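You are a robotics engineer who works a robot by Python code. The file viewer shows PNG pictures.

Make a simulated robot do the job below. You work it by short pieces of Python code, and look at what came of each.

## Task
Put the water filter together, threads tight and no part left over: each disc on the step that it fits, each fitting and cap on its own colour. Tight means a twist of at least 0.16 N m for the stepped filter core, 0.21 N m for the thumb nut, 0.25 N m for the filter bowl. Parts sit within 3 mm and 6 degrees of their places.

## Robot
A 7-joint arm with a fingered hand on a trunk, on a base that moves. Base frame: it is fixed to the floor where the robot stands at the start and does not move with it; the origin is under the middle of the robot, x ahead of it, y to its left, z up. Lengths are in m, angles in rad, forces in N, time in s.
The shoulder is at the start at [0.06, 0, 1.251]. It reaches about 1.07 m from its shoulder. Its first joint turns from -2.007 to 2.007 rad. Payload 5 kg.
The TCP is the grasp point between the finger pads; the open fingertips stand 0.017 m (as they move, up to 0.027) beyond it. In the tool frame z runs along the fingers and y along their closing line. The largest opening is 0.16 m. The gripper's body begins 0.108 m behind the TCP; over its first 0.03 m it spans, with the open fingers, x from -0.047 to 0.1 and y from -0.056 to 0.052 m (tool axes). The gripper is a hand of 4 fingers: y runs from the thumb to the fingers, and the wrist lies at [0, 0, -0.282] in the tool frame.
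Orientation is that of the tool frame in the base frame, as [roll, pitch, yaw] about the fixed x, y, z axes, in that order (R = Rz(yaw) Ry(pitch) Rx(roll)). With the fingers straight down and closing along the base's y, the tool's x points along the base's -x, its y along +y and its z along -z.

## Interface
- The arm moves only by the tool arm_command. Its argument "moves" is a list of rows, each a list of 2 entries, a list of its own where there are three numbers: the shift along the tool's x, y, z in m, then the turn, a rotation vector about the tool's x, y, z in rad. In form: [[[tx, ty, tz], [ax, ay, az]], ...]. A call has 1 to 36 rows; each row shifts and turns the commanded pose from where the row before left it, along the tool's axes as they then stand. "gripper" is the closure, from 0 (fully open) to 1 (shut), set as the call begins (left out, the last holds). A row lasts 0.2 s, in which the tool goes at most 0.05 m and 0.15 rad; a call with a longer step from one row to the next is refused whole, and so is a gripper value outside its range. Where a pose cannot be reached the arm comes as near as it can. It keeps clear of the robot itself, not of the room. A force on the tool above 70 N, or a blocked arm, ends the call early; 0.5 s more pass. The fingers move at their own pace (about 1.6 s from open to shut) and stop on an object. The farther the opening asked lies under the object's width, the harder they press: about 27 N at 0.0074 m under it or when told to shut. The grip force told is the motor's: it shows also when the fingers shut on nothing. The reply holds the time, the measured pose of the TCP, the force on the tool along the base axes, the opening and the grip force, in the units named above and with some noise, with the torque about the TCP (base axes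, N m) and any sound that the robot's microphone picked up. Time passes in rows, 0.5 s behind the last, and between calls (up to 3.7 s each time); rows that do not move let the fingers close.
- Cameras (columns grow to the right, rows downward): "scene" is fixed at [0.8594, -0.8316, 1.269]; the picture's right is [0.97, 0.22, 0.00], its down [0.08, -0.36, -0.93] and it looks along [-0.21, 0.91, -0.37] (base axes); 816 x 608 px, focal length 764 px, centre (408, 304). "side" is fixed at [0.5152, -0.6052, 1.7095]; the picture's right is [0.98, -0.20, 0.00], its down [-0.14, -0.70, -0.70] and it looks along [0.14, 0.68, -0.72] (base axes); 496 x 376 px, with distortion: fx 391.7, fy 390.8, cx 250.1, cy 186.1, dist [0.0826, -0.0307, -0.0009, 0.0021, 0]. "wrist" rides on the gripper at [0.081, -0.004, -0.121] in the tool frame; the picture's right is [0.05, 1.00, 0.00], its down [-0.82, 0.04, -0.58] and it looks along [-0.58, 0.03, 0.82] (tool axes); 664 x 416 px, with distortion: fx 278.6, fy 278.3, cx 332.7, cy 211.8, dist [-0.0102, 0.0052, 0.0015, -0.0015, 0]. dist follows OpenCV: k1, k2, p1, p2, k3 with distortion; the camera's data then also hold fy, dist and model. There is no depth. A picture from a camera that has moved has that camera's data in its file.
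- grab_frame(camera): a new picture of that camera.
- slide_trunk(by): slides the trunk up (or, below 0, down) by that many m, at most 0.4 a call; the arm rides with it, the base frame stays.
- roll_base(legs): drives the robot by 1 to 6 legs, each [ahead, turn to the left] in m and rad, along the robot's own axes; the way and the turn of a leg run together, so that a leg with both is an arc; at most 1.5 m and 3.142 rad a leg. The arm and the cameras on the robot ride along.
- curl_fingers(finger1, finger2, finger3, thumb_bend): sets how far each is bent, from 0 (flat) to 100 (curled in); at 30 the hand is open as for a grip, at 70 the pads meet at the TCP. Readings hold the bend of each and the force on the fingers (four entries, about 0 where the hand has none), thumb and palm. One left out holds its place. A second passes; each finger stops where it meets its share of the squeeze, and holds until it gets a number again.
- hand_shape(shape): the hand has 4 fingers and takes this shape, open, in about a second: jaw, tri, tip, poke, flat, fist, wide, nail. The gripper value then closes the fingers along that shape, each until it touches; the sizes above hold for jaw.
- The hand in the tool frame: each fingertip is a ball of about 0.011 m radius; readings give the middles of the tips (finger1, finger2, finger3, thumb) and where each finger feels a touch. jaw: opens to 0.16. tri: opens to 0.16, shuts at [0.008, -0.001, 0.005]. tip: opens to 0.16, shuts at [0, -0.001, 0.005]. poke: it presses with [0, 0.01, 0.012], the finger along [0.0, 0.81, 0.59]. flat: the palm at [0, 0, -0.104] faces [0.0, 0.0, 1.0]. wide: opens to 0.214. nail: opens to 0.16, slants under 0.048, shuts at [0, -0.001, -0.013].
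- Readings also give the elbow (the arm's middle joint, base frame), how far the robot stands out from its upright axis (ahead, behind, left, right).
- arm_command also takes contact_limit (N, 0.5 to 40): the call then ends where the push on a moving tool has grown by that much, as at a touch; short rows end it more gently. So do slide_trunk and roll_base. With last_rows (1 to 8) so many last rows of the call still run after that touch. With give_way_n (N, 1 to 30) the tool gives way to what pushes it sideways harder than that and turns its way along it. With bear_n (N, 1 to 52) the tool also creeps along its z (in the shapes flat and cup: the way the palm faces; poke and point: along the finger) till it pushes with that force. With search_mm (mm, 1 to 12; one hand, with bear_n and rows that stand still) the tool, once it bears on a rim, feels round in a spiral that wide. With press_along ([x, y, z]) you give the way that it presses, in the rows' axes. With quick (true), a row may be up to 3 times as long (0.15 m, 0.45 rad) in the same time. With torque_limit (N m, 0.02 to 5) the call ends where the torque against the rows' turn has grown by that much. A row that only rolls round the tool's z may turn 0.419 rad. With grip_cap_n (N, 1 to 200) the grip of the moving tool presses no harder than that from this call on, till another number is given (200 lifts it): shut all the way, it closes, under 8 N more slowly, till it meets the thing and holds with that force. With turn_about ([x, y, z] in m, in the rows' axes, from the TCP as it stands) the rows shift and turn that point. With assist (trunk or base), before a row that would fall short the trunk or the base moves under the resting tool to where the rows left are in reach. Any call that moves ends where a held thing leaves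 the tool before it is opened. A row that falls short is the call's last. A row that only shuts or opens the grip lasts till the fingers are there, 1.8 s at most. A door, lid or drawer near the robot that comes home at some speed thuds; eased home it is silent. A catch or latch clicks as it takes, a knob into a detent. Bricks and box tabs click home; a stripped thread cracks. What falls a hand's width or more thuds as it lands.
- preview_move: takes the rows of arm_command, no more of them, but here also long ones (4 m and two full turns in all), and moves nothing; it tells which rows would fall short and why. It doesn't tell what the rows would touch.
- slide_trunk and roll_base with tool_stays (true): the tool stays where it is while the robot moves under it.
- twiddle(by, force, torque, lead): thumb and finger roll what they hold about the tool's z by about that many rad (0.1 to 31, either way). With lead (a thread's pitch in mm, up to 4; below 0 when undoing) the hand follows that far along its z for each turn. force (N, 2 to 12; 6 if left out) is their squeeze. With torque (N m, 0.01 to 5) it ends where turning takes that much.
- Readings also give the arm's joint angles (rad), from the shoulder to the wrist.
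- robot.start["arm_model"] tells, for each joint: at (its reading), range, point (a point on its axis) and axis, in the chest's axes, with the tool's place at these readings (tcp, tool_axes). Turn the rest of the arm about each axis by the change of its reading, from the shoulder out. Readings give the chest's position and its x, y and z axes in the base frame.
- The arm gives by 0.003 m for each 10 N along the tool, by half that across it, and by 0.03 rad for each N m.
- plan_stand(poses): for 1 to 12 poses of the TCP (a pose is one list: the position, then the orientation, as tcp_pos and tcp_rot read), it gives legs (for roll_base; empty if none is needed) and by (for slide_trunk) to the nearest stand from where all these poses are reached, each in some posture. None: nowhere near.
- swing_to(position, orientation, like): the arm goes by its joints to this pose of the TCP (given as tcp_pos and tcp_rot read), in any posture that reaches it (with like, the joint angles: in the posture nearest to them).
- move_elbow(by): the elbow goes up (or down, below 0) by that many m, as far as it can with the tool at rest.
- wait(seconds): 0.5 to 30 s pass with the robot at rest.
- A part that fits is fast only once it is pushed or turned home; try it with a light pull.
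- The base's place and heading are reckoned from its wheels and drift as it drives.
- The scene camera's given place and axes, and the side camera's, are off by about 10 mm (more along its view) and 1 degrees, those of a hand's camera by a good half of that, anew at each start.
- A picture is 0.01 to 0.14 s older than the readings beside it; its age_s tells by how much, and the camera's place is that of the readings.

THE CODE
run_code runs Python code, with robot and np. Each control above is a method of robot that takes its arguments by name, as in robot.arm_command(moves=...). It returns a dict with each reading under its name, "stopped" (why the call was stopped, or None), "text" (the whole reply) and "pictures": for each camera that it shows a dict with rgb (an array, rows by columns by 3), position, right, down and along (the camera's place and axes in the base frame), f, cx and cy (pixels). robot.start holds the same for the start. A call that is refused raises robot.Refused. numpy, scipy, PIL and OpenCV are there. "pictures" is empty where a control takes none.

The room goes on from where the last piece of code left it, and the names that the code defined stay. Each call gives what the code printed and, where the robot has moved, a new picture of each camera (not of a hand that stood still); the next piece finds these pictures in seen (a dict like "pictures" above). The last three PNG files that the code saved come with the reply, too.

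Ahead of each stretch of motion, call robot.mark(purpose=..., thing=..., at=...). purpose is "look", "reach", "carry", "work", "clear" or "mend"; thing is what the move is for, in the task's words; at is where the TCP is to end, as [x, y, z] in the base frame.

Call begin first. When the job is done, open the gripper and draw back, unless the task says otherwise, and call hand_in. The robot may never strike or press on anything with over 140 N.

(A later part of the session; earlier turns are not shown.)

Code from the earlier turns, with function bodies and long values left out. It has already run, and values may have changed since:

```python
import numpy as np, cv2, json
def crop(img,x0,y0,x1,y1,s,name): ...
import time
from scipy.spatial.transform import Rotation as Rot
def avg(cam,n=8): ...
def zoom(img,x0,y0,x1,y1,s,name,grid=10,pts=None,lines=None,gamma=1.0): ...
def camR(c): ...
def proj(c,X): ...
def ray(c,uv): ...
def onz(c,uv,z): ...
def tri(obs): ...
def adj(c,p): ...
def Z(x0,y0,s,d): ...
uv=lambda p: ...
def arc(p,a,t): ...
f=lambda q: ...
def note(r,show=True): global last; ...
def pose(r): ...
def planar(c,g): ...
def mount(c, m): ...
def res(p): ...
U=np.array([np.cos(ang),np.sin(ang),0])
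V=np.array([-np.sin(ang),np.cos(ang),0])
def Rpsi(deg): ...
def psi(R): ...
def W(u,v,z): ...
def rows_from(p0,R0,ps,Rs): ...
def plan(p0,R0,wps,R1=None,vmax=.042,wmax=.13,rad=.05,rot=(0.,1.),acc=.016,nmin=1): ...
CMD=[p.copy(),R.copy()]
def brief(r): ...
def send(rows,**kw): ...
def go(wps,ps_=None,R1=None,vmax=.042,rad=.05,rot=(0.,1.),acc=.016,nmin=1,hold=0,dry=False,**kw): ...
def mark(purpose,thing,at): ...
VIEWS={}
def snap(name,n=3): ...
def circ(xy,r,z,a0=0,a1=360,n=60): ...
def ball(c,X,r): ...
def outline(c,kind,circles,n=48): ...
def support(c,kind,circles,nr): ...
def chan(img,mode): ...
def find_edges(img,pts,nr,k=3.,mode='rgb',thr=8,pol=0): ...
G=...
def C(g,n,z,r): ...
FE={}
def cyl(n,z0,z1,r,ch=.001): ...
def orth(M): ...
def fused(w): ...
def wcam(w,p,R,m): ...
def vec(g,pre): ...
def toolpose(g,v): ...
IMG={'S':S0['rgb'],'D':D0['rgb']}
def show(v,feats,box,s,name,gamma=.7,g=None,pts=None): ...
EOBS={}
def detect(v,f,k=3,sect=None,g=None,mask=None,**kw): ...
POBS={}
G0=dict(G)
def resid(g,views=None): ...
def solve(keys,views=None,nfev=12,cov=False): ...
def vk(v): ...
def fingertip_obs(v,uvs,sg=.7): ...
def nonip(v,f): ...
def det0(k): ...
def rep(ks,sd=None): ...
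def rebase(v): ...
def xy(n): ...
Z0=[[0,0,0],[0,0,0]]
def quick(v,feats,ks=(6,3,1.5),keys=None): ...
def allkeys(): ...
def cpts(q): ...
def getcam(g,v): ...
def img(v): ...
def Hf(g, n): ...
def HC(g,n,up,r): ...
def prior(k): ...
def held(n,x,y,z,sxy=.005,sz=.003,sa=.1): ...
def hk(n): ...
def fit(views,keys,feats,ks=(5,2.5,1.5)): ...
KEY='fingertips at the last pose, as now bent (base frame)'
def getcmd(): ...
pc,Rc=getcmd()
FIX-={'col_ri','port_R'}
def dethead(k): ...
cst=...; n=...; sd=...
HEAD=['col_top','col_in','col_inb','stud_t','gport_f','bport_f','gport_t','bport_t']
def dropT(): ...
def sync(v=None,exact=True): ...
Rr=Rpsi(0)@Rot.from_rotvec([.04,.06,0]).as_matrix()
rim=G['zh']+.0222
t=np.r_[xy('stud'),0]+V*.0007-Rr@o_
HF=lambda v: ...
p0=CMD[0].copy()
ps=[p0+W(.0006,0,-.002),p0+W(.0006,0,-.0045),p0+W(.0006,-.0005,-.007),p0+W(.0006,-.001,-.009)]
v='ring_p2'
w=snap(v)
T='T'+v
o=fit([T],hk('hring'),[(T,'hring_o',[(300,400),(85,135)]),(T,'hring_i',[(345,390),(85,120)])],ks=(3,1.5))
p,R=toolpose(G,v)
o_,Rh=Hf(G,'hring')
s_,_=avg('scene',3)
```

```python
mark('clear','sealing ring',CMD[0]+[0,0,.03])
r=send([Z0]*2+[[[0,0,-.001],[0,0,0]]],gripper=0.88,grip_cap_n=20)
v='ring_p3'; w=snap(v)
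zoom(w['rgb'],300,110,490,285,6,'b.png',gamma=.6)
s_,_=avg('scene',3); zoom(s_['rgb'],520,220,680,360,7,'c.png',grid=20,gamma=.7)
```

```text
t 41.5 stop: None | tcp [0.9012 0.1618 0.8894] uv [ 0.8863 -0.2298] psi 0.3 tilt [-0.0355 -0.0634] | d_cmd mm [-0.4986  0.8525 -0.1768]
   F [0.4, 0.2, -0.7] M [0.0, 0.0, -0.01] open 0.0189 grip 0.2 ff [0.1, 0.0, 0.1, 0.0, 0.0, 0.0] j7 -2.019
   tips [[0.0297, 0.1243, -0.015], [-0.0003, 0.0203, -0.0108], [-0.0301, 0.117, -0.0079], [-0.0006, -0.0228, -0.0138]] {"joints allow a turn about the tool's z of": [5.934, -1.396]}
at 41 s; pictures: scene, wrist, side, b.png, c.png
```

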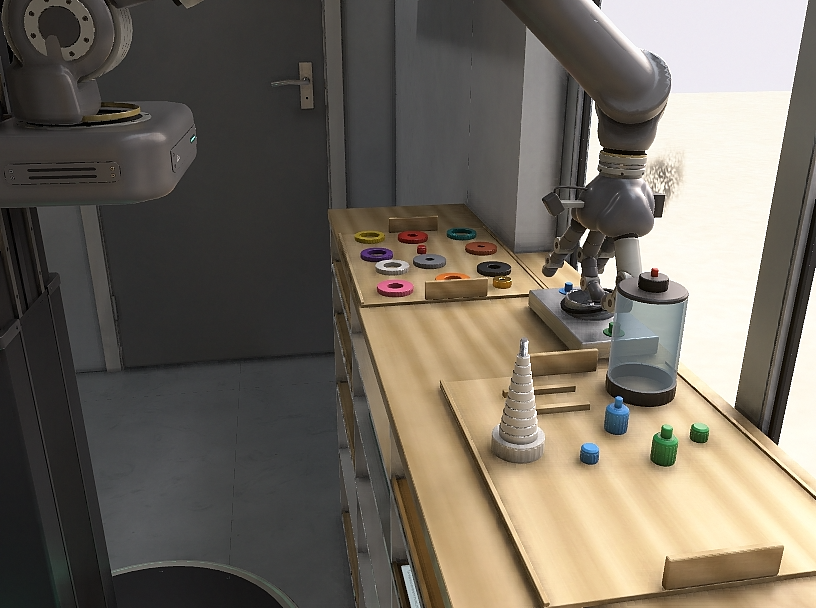

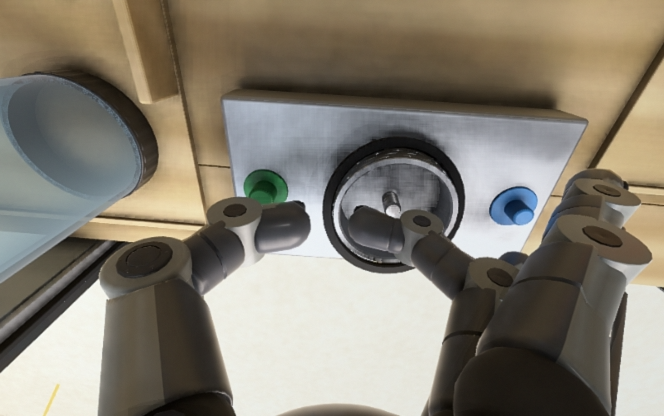

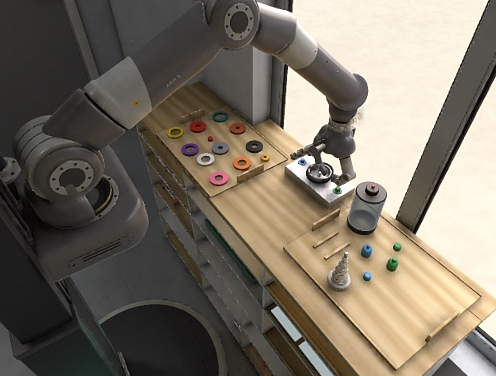

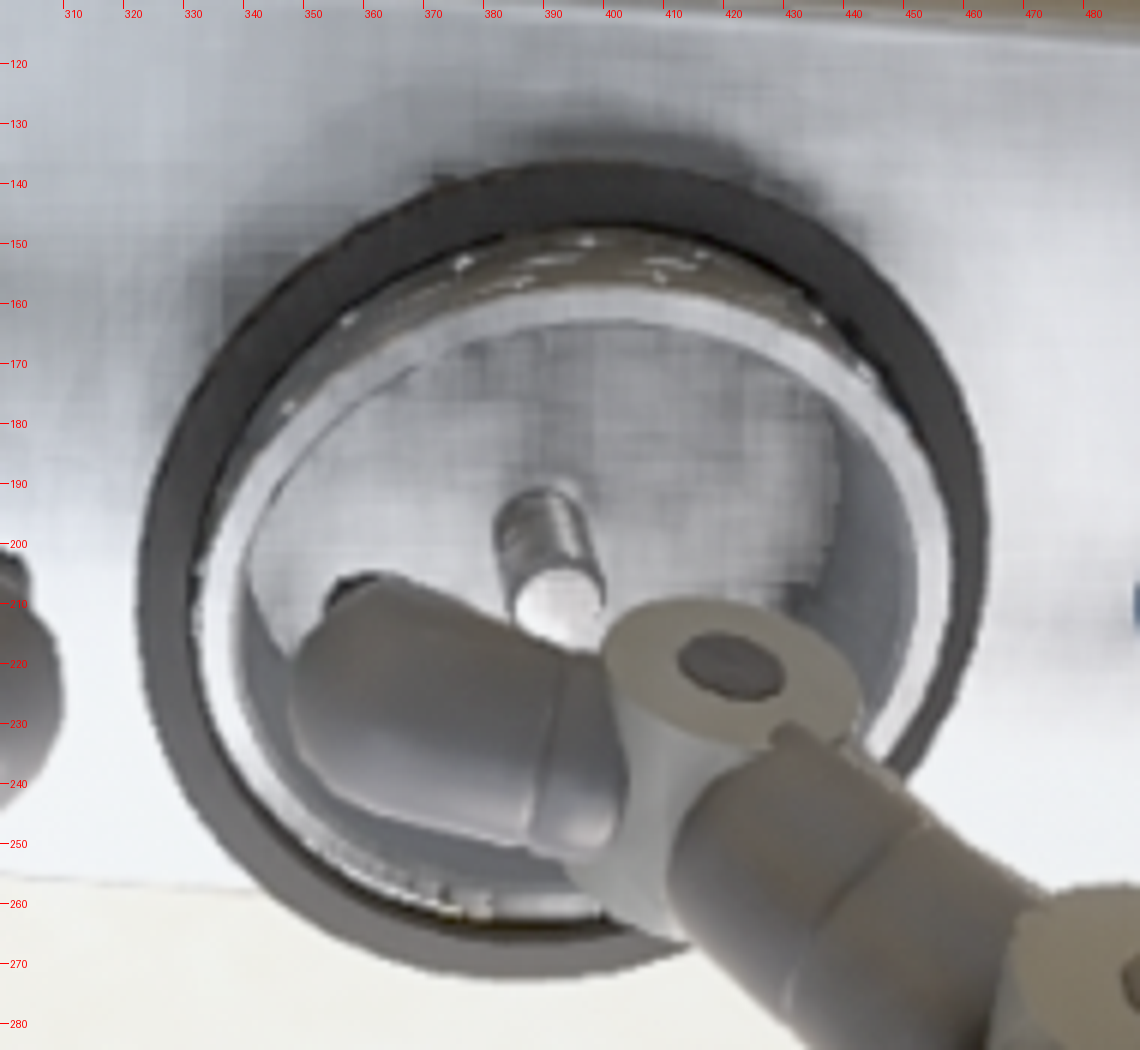

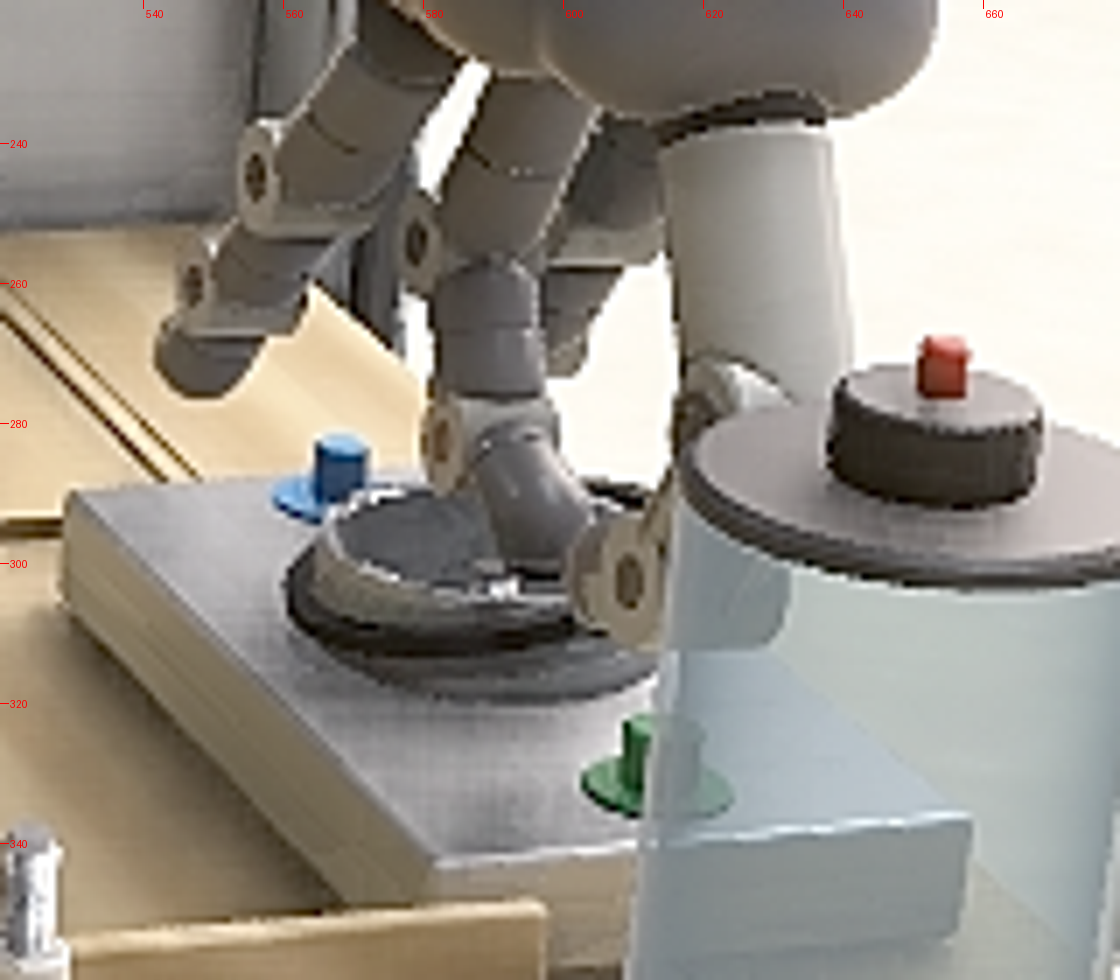

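```python
v='ring_p3'; IMG['S_p3']=s_['rgb']; d_,_=avg('side',3); IMG['D_p3']=d_['rgb']
o=fit([v],vk(v),[(v,'gport_f',[(160,380)]),(v,'bport_f',[(80,370)]),(v,'bport_t',[(130,330)]),(v,'bowl_sk',[(-100,50)])]); rep(vk(v),o[2])
def WC(g,n,up,r):
    R=Rot.from_rotvec([g[n+'_a'],g[n+'_b'],0]).as_matrix(); return (*(np.array([g[n+'_x'],g[n+'_y'],g[n+'_z']])+R[:,2]*up),r,R)
held('wr',G['stud_x'],G['stud_y'],rim-.008,sxy=.002,sz=.004,sa=.3); G['wr_a'],G['wr_b']=(-V*.2)[:2]
FE['wr_o']=('hull',lambda g:[WC(g,'wr',h,g['ring_ro']) for h in(0,g['ring_h'])],dict(mode='rgb',pol=1))
FE['wr_i']=('hole',lambda g:[WC(g,'wr',h,g['ring_ri']) for h in(0,g['ring_h'])],dict(mode='rgb',pol=-1))
o=fit([v,'S_p3'],hk('wr'),[(v,'wr_o',[(85,390)]),('S_p3','wr_o',[(85,200)])],ks=(6,3,1.5)); rep(hk('wr'),o[2])
show(v,['wr_o','wr_i','col_top'],(300,110,490,285),6,'a.png');show('S_p3',['wr_o','wr_i','col_top'],(540,260,640,340),10,'b.png')
q=WC(G,'wr',0,G['ring_ri']); P_=cpts(q); i=P_[:,2].argmax(); print('normal',uv(q[4][:,2]),'centre',uv(np.array(q[:3])-np.r_[xy('stud'),rim])*1e3,'highest inner bottom edge',uv(P_[i]-np.r_[xy('stud'),rim])*1e3,np.linalg.norm(P_[i,:2]-xy('stud')))
for k in [k for k in EOBS if k[1].startswith('wr_')]: del EOBS[k]
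```

```text
ring_p3:0=0.8(0.1), ring_p3:1=-0.1(0.1), ring_p3:2=-0.6(0.1), ring_p3:3=-0.2(1.0), ring_p3:4=-0.7(1.4), ring_p3:5=0.1(0.5)
wr_x=886.5(0.1), wr_y=194.1(0.1), wr_z=881.5(0.2), wr_a=7.2(5.0), wr_b=-225.0(7.4)
normal [[-0.2056  0.0868  0.9748]] centre [[ 0.6777  0.4571 -8.5908]] highest inner bottom edge [[ 32.9967 -12.3925  -0.6288]] 0.03524705206481367
at 41 s; pictures: a.png, b.png
```

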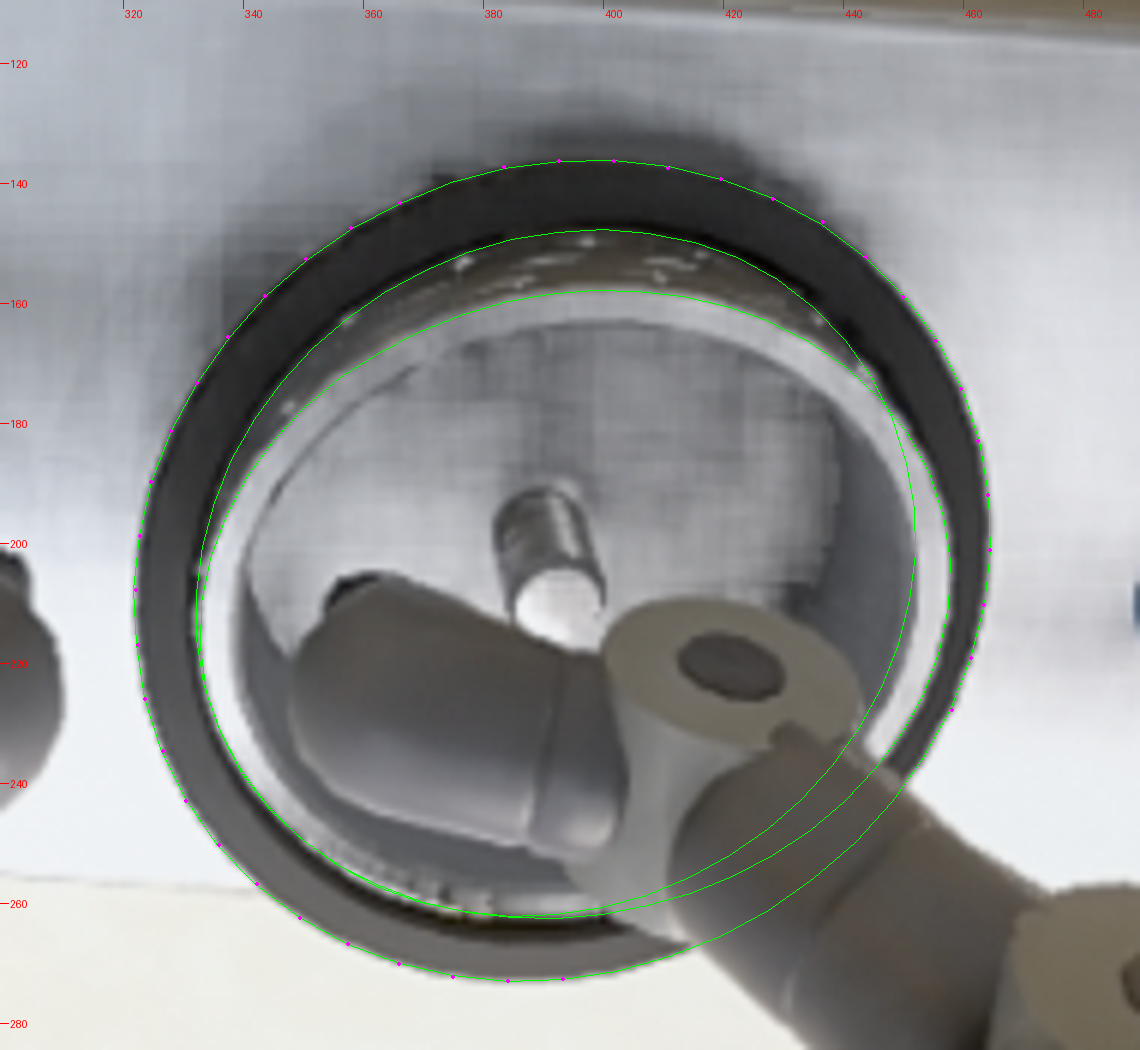

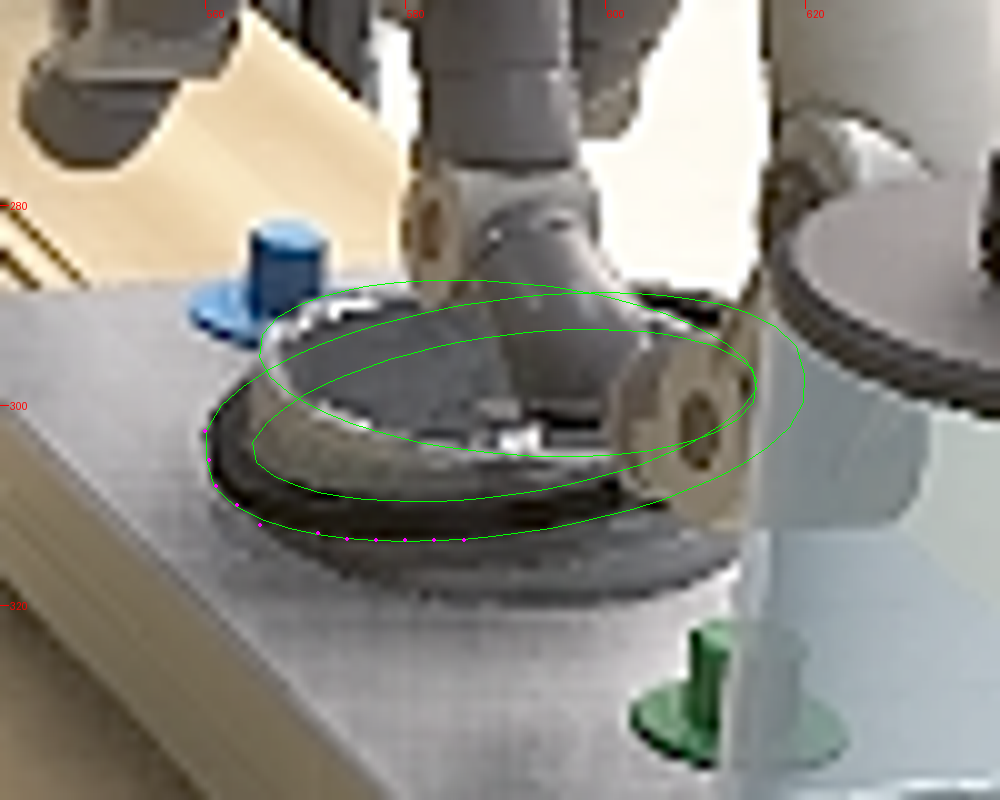

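```python
sm=tri([(getcam(G,'S'),(662,180)),(getcam(G,'D'),(347,114))]); print('pane',uv(sm),'hub',uv(np.r_[xy('stud'),0]))
CMD[0]=toolpose(G,'ring_p3')[0]
Rp=Rpsi(8)@Rot.from_rotvec([-.08,-.16,0]).as_matrix(); print('tool z in uv',uv(Rp[:,2]))
tips=np.array(last['fingertips']); hubp=np.r_[xy('stud'),rim]
ballc=hubp+W(.0392,-.0146,.0095+.0075)
t=ballc-Rp@tips[1]
for nm,q in zip('f1 f2 f3 th box knuckle wrist'.split(),list(tips)+[[-.055,.02,-.13],[-.018,-.07,-.04],[-.06,0,-.282]]): print(nm,uv(t+Rp@np.array(q)-hubp)*1e3)
mark('mend','sealing ring',t-[0,0,.01])
r=go([CMD[0]+[0,0,.014],t+[0,0,.004],t],R1=Rp,acc=.01,rad=.02)
v='ring_m0'; w=snap(v)
r=go([t-[0,0,.0105]],vmax=.003,acc=.003,contact_limit=4)
v='ring_m1'; w=snap(v)
zoom(w['rgb'],260,70,490,285,5,'b.png',gamma=.6)
s_,_=avg('scene',3); zoom(s_['rgb'],520,220,680,360,7,'c.png',grid=20,gamma=.7)
```

```text
pane [[ 0.9826 -0.177   1.0469]] hub [[ 0.8858 -0.1948  0.    ]]
tool z in uv [[ 0.1465  0.1009 -0.984 ]]
f1 [[-5.856  83.6106 24.6342]]
f2 [[ 39.2 -14.6  17. ]]
f3 [[54.7583 84.9662 26.5837]]
th [[ 45.3056 -57.3696  16.5702]]
box [[ 75.3025 -19.7591 142.9794]]
knuckle [[  65.3392 -104.2833   41.3654]]
wrist [[ 60.8244 -54.1723 291.7581]]
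t 42.9 stop: None | tcp [0.9398 0.1822 0.8954] uv [ 0.9299 -0.2274] psi 8.0 tilt [0.0901 0.1536] | d_cmd mm [0.228  1.1411 0.6045]
   F [0.0, 0.1, 0.6] M [-0.02, 0.03, -0.02] open 0.0189 grip 0.1 ff [0.0, 0.0, 0.0, 0.0, 0.0, 0.0] j7 -2.211
   tips [[0.0297, 0.1243, -0.015], [-0.0003, 0.0203, -0.0108], [-0.0297, 0.1255, -0.015], [-0.0006, -0.0228, -0.0138]] {"joints allow a turn about the tool's z of": [6.109, -1.222]}
t 44.1 stop: None | tcp [0.9401 0.1816 0.885 ] uv [ 0.9299 -0.2281] psi 8.1 tilt [0.0895 0.1544] | d_cmd mm [0.528  0.5411 0.7045]
   F [1.2, 0.5, 0.9] M [0.05, 0.03, 0.0] open 0.019 grip 0.1 ff [0.0, 1.3, 0.0, 0.0, 0.0, 0.1] j7 -2.208
   tips [[0.0297, 0.1243, -0.015], [0.0, 0.0197, -0.0114], [-0.0297, 0.1255, -0.015], [-0.0006, -0.0228, -0.0138]] {'touch': [None, [0.006, 0.0222, -0.0041], None, None], "joints allow a turn about the tool's z of": [6.109, -1.222]}
at 44 s; pictures: scene, wrist, side, b.png, c.png
```

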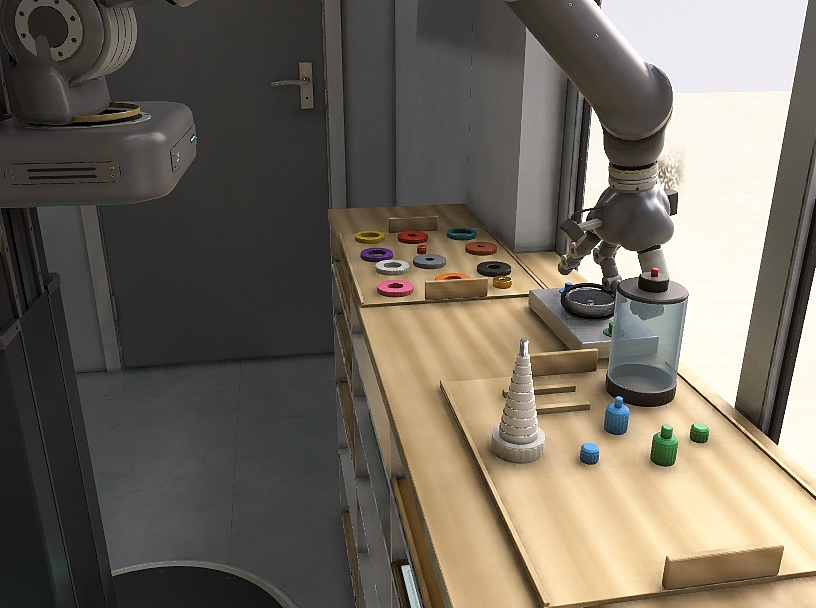

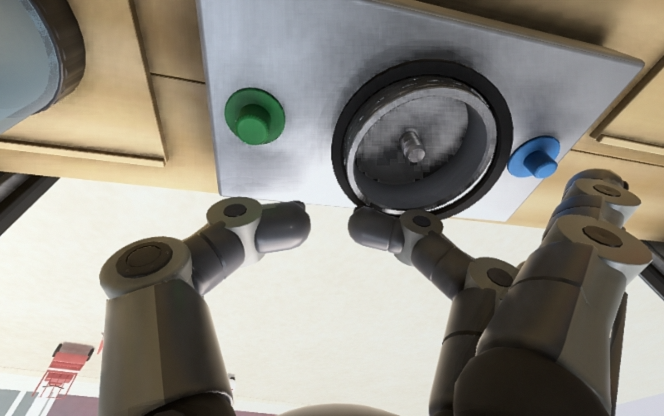

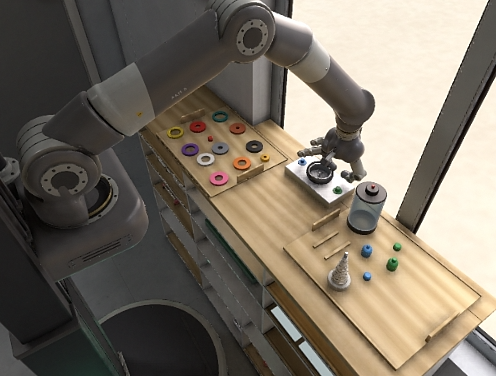

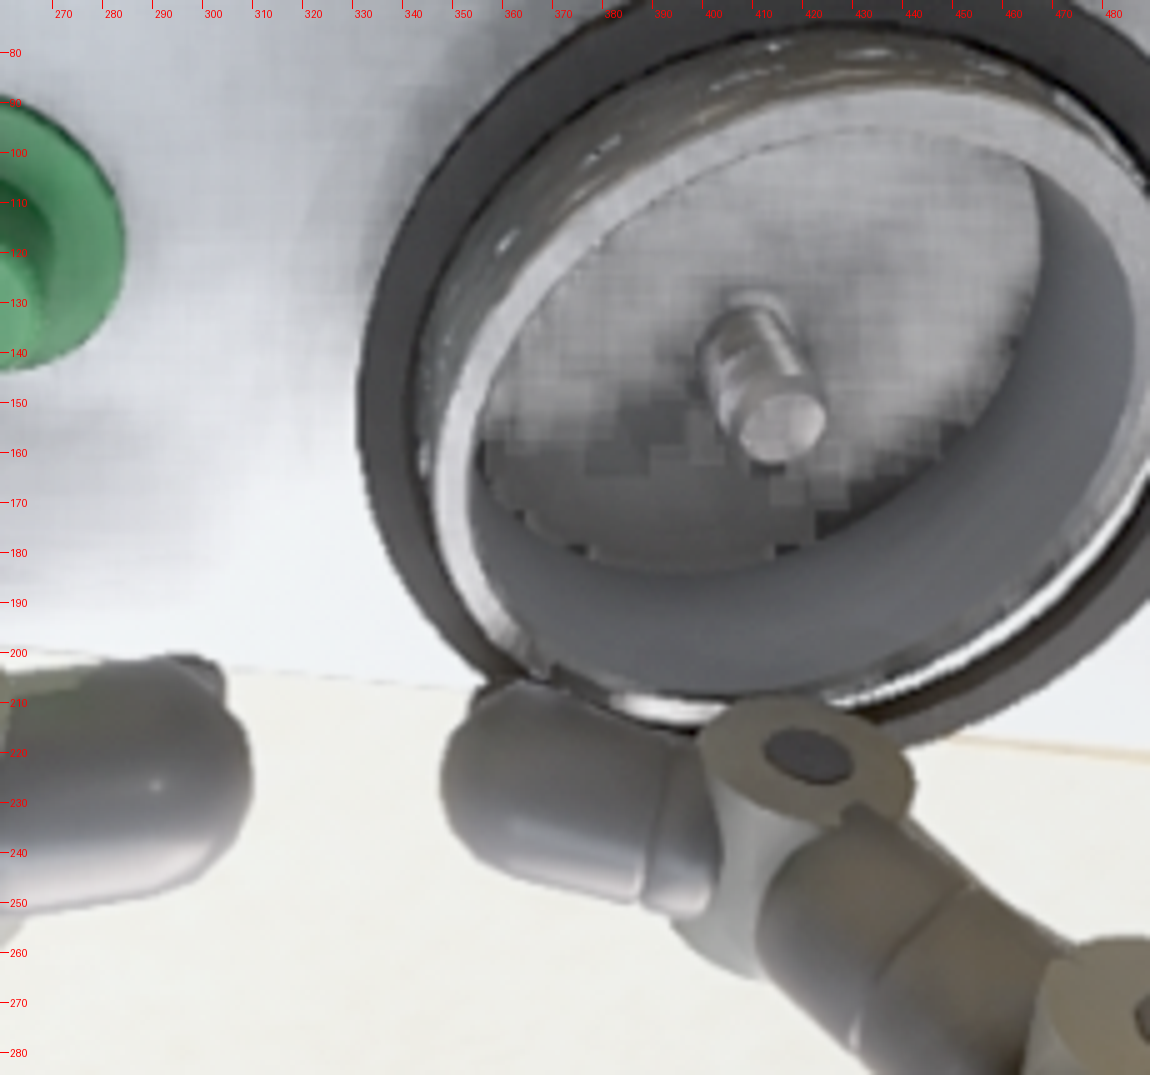

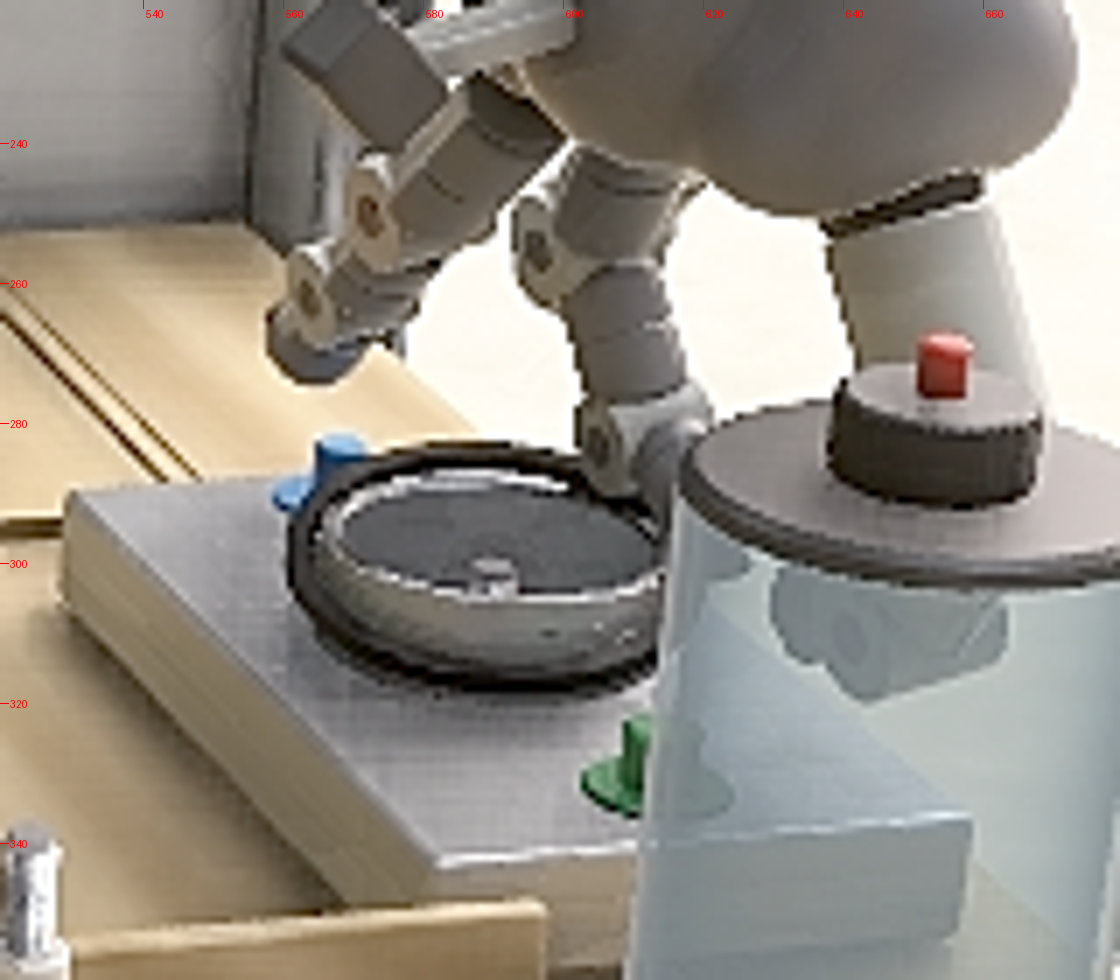

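```python
v='ring_m1'; IMG['S_m1']=s_['rgb']
HFULL=lambda v:HF(v)+[(v,'col_top',[(190,290)],dict(pol=-1)),(v,'col_in',[(-10,140)])]
for vv in('ring_m0','ring_m1'):
    o=fit([vv],vk(vv),HFULL(vv)+[(vv,'bowl_sk',[(-30,50)])]); rep(vk(vv),o[2])
G['wr_a'],G['wr_b']=(U*.22-V*.1)[:2]; G['wr_z']=rim-.006
o=fit([v,'S_m1'],hk('wr'),[(v,'wr_o',[(130,400)]),('S_m1','wr_o',[(85,200),(240,290)])],ks=(8,4,1.5)); rep(hk('wr'),o[2])
show(v,['wr_o','wr_i']+HEAD,(210,40,570,240),4,'a.png');show('S_m1',['wr_o','wr_i','col_top'],(540,260,640,340),10,'b.png')
def ringrep():
    q=WC(G,'wr',0,G['ring_ri']); P_=cpts(q); i=P_[:,2].argmax(); print('normal',uv(q[4][:,2]),'centre',uv(np.array(q[:3])-np.r_[xy('stud'),rim])*1e3)
    D_=uv(P_-np.r_[xy('stud'),rim])*1e3
    for d in D_[::6]: print('az %.0f r %.1f z %.1f'%(np.degrees(np.arctan2(d[1],d[0])),np.hypot(d[0],d[1]),d[2]),end=' | ')
    for k in [k for k in EOBS if k[1].startswith('wr_')]: del EOBS[k]
ringrep()
zoom(VIEWS['ring_m0']['rgb'],300,30,530,240,5,'c.png',gamma=.6)
```

```text
ring_m0:0=-0.1(0.0), ring_m0:1=-1.5(0.0), ring_m0:2=-0.1(0.1), ring_m0:3=-2.1(0.7), ring_m0:4=-2.0(1.2), ring_m0:5=-0.9(0.5)
ring_m1:0=-0.3(0.0), ring_m1:1=-1.0(0.0), ring_m1:2=-0.4(0.1), ring_m1:3=-2.2(0.7), ring_m1:4=-1.4(1.2), ring_m1:5=0.3(0.6)
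wr_x=886.5(0.1), wr_y=194.3(0.1), wr_z=882.0(0.2), wr_a=274.2(7.3), wr_b=-2.9(10.3)
normal [[-0.1158 -0.2448  0.9626]] centre [[ 0.7079  0.6555 -8.0758]]
az -23 r 36.1 z -8.0 | az -6 r 36.2 z -5.0 | az 11 r 36.0 z -2.3 | az 29 r 35.7 z -0.2 | az 47 r 35.4 z 1.1 | az 65 r 35.2 z 1.6 | az 83 r 35.2 z 1.1 | az 101 r 35.3 z -0.3 | az 119 r 35.5 z -2.5 | az 136 r 35.5 z -5.2 | az 154 r 35.3 z -8.2 | az 171 r 34.9 z -11.2 | az -171 r 34.4 z -13.8 | az -152 r 33.9 z -16.0 | az -133 r 33.5 z -17.3 | az -114 r 33.5 z -17.7 | az -95 r 33.8 z -17.2 | az -76 r 34.3 z -15.8 | az -58 r 35.0 z -13.7 | az -41 r 35.7 z -11.0 |
at 44 s; pictures: a.png, b.png, c.png
```

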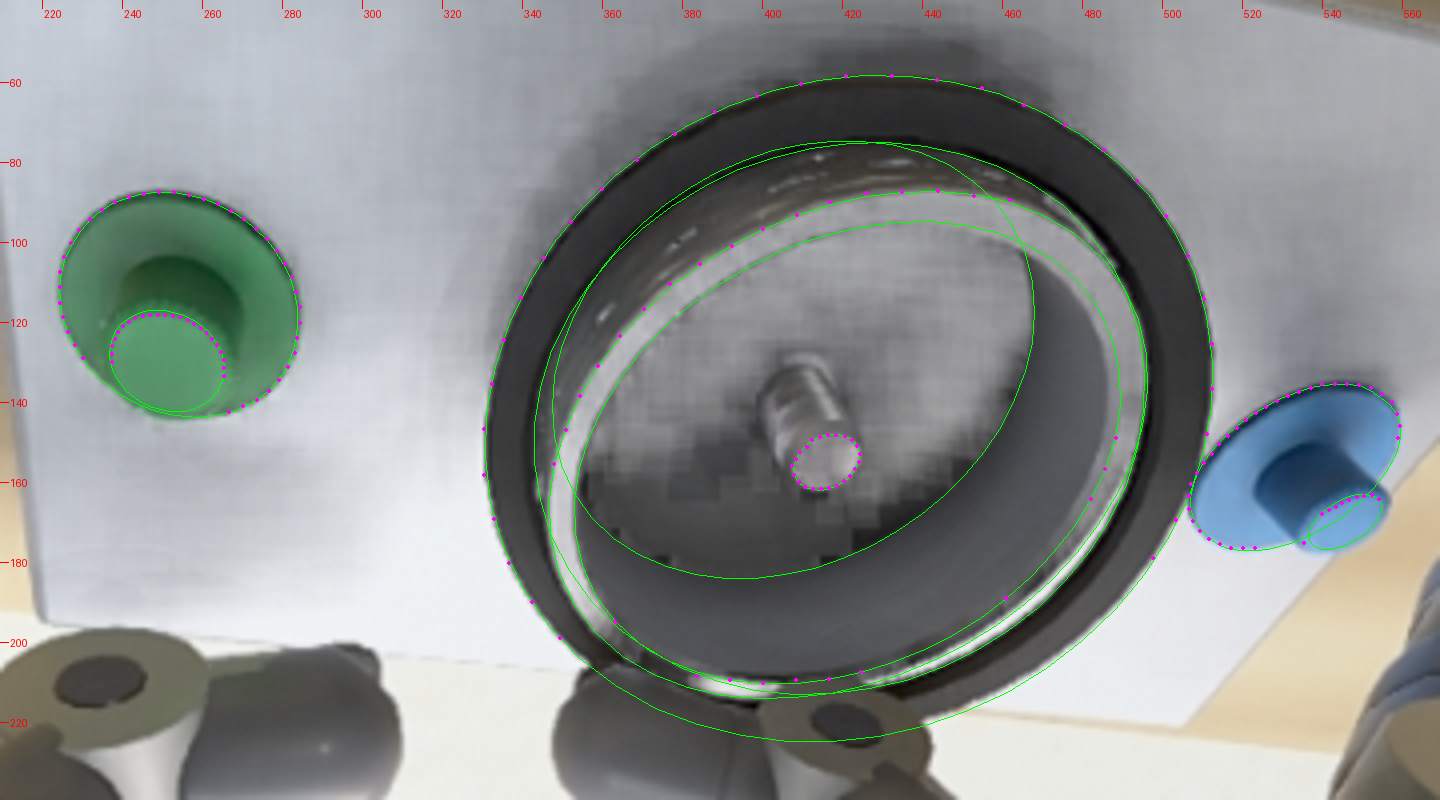

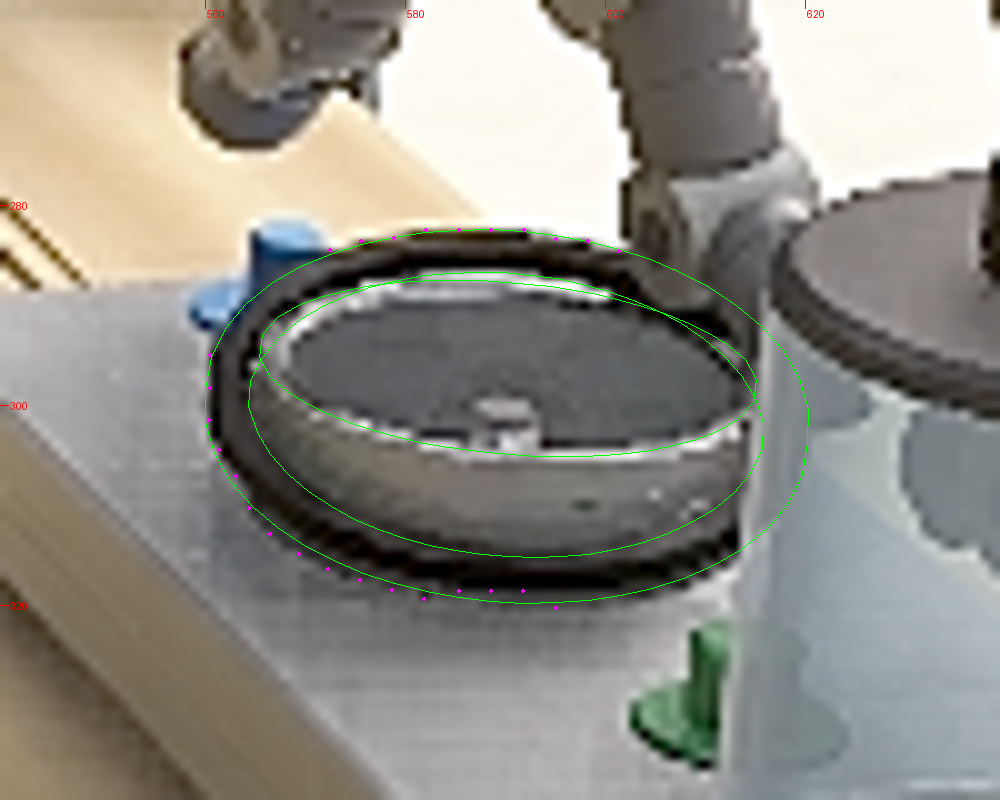

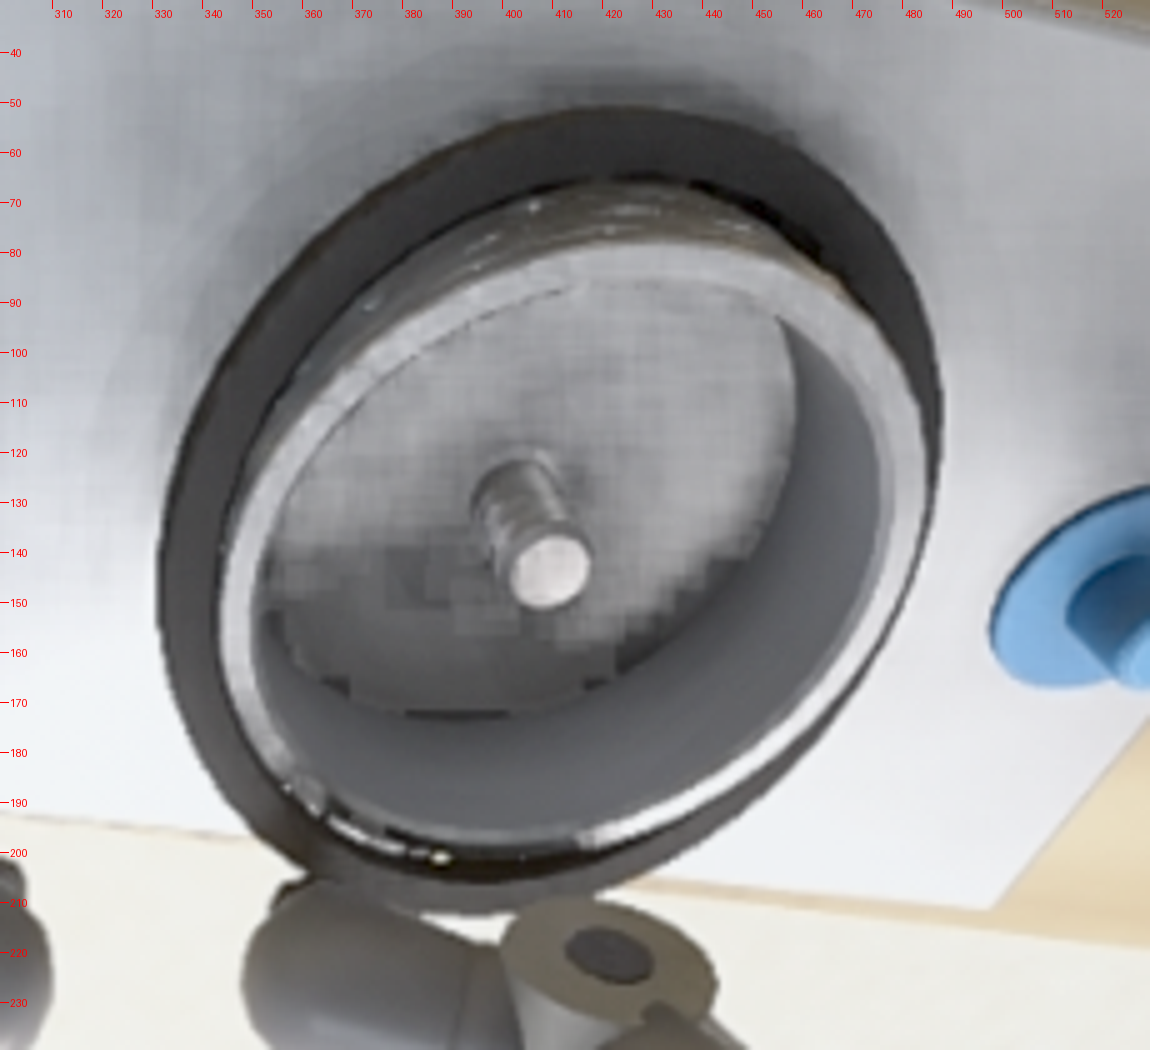

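```python
CMD[0]=toolpose(G,'ring_m1')[0]
Rp=Rpsi(16)@Rot.from_rotvec([-.02,-.14,0]).as_matrix()
tips=np.array([[0.0297,0.1243,-0.015],[-0.0003,0.0203,-0.0108],[-0.0297,0.1255,-0.015],[-0.0006,-0.0228,-0.0138]])
az=np.radians(16); mid=hubp+W(.0412*np.cos(az),.0412*np.sin(az),.0105+.008)
t=mid-Rp@(tips[1]+tips[3])/2
for nm,q in zip('f1 f2 f3 th box knuckle wrist'.split(),list(tips)+[[-.055,.02,-.13],[-.018,-.07,-.04],[-.06,0,-.282]]): d=uv(t+Rp@np.array(q)-hubp)[0]*1e3; print(nm,d,np.hypot(*d[:2]))
mark('mend','sealing ring',t-[0,0,.025])
r=go([CMD[0]+[0,0,.016],t+[0,0,.002],t],R1=Rp,acc=.01,rad=.02)
r=go([t-[0,0,.025]],vmax=.004,acc=.004,contact_limit=4)
v='ring_m2'; w=snap(v)
zoom(w['rgb'],200,40,520,285,4,'b.png',gamma=.6)
s_,_=avg('scene',3); zoom(s_['rgb'],520,220,680,360,7,'c.png',grid=20,gamma=.7)
```

```text
f1 [-24.2215 123.626   19.4687] 125.97642603519989
f2 [33.6863 32.1047 17.4236] 46.53473778210247
f3 [ 32.0094 140.9117  27.781 ] 144.5015467896117
th [45.5216 -9.3922 19.5764] 46.48043617979545
box [ 70.5239  39.8043 143.0601] 80.98149848663277
knuckle [ 71.7913 -51.5204  47.0019] 88.36484247131023
wrist [ 61.2712  13.1901 293.8416] 62.67489370328877
t 45.2 stop: None | tcp [0.918  0.2236 0.8971] uv [ 0.9274 -0.1807] psi 16.1 tilt [0.0944 0.1042] | d_cmd mm [0.7021 1.3695 0.7288]
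   F [0.8, -0.5, -0.9] M [0.0, -0.02, -0.02] open 0.0188 grip 0.0 ff [0.1, 0.1, 0.1, 0.0, 0.0, 0.0] j7 -2.199
   tips [[0.0297, 0.1243, -0.015], [0.0004, 0.0198, -0.0102], [-0.0297, 0.1255, -0.015], [-0.0006, -0.0228, -0.0138]] {"joints allow a turn about the tool's z of": [6.109, -1.222]}
t 47.2 stop: stopped in row 7: the force on the tool changed by as much as was asked; the commanded pose now lies on the row's line, as far along as the tool got | tcp [0.9181 0.2244 0.8778] uv [ 0.9278 -0.18  ] psi 16.1 tilt [0.0931 0.1058] | d_cmd mm [0.8021 2.1695 6.4288]
   F [2.3, 1.3, 1.4] M [0.02, 0.02, -0.03] open 0.0191 grip 0.0 ff [0.0, 1.8, 0.0, 0.0, 0.7, 0.0] j7 -2.19
   tips [[0.0297, 0.1243, -0.015], [-0.0002, 0.0195, -0.0118], [-0.0297, 0.1255, -0.015], [-0.0006, -0.0228, -0.0138]] {'touch': [None, [0.0057, 0.0213, -0.0019], None, [0.0106, -0.0174, -0.014]], "joints allow a turn about the tool's z of": [6.109, -1.222], 'stopped in row 7': "the force on the tool changed by as much as was asked; the commanded pose now lies on the row's line, as far along as the tool got"}
at 47 s; pictures: scene, wrist, side, b.png, c.png
```

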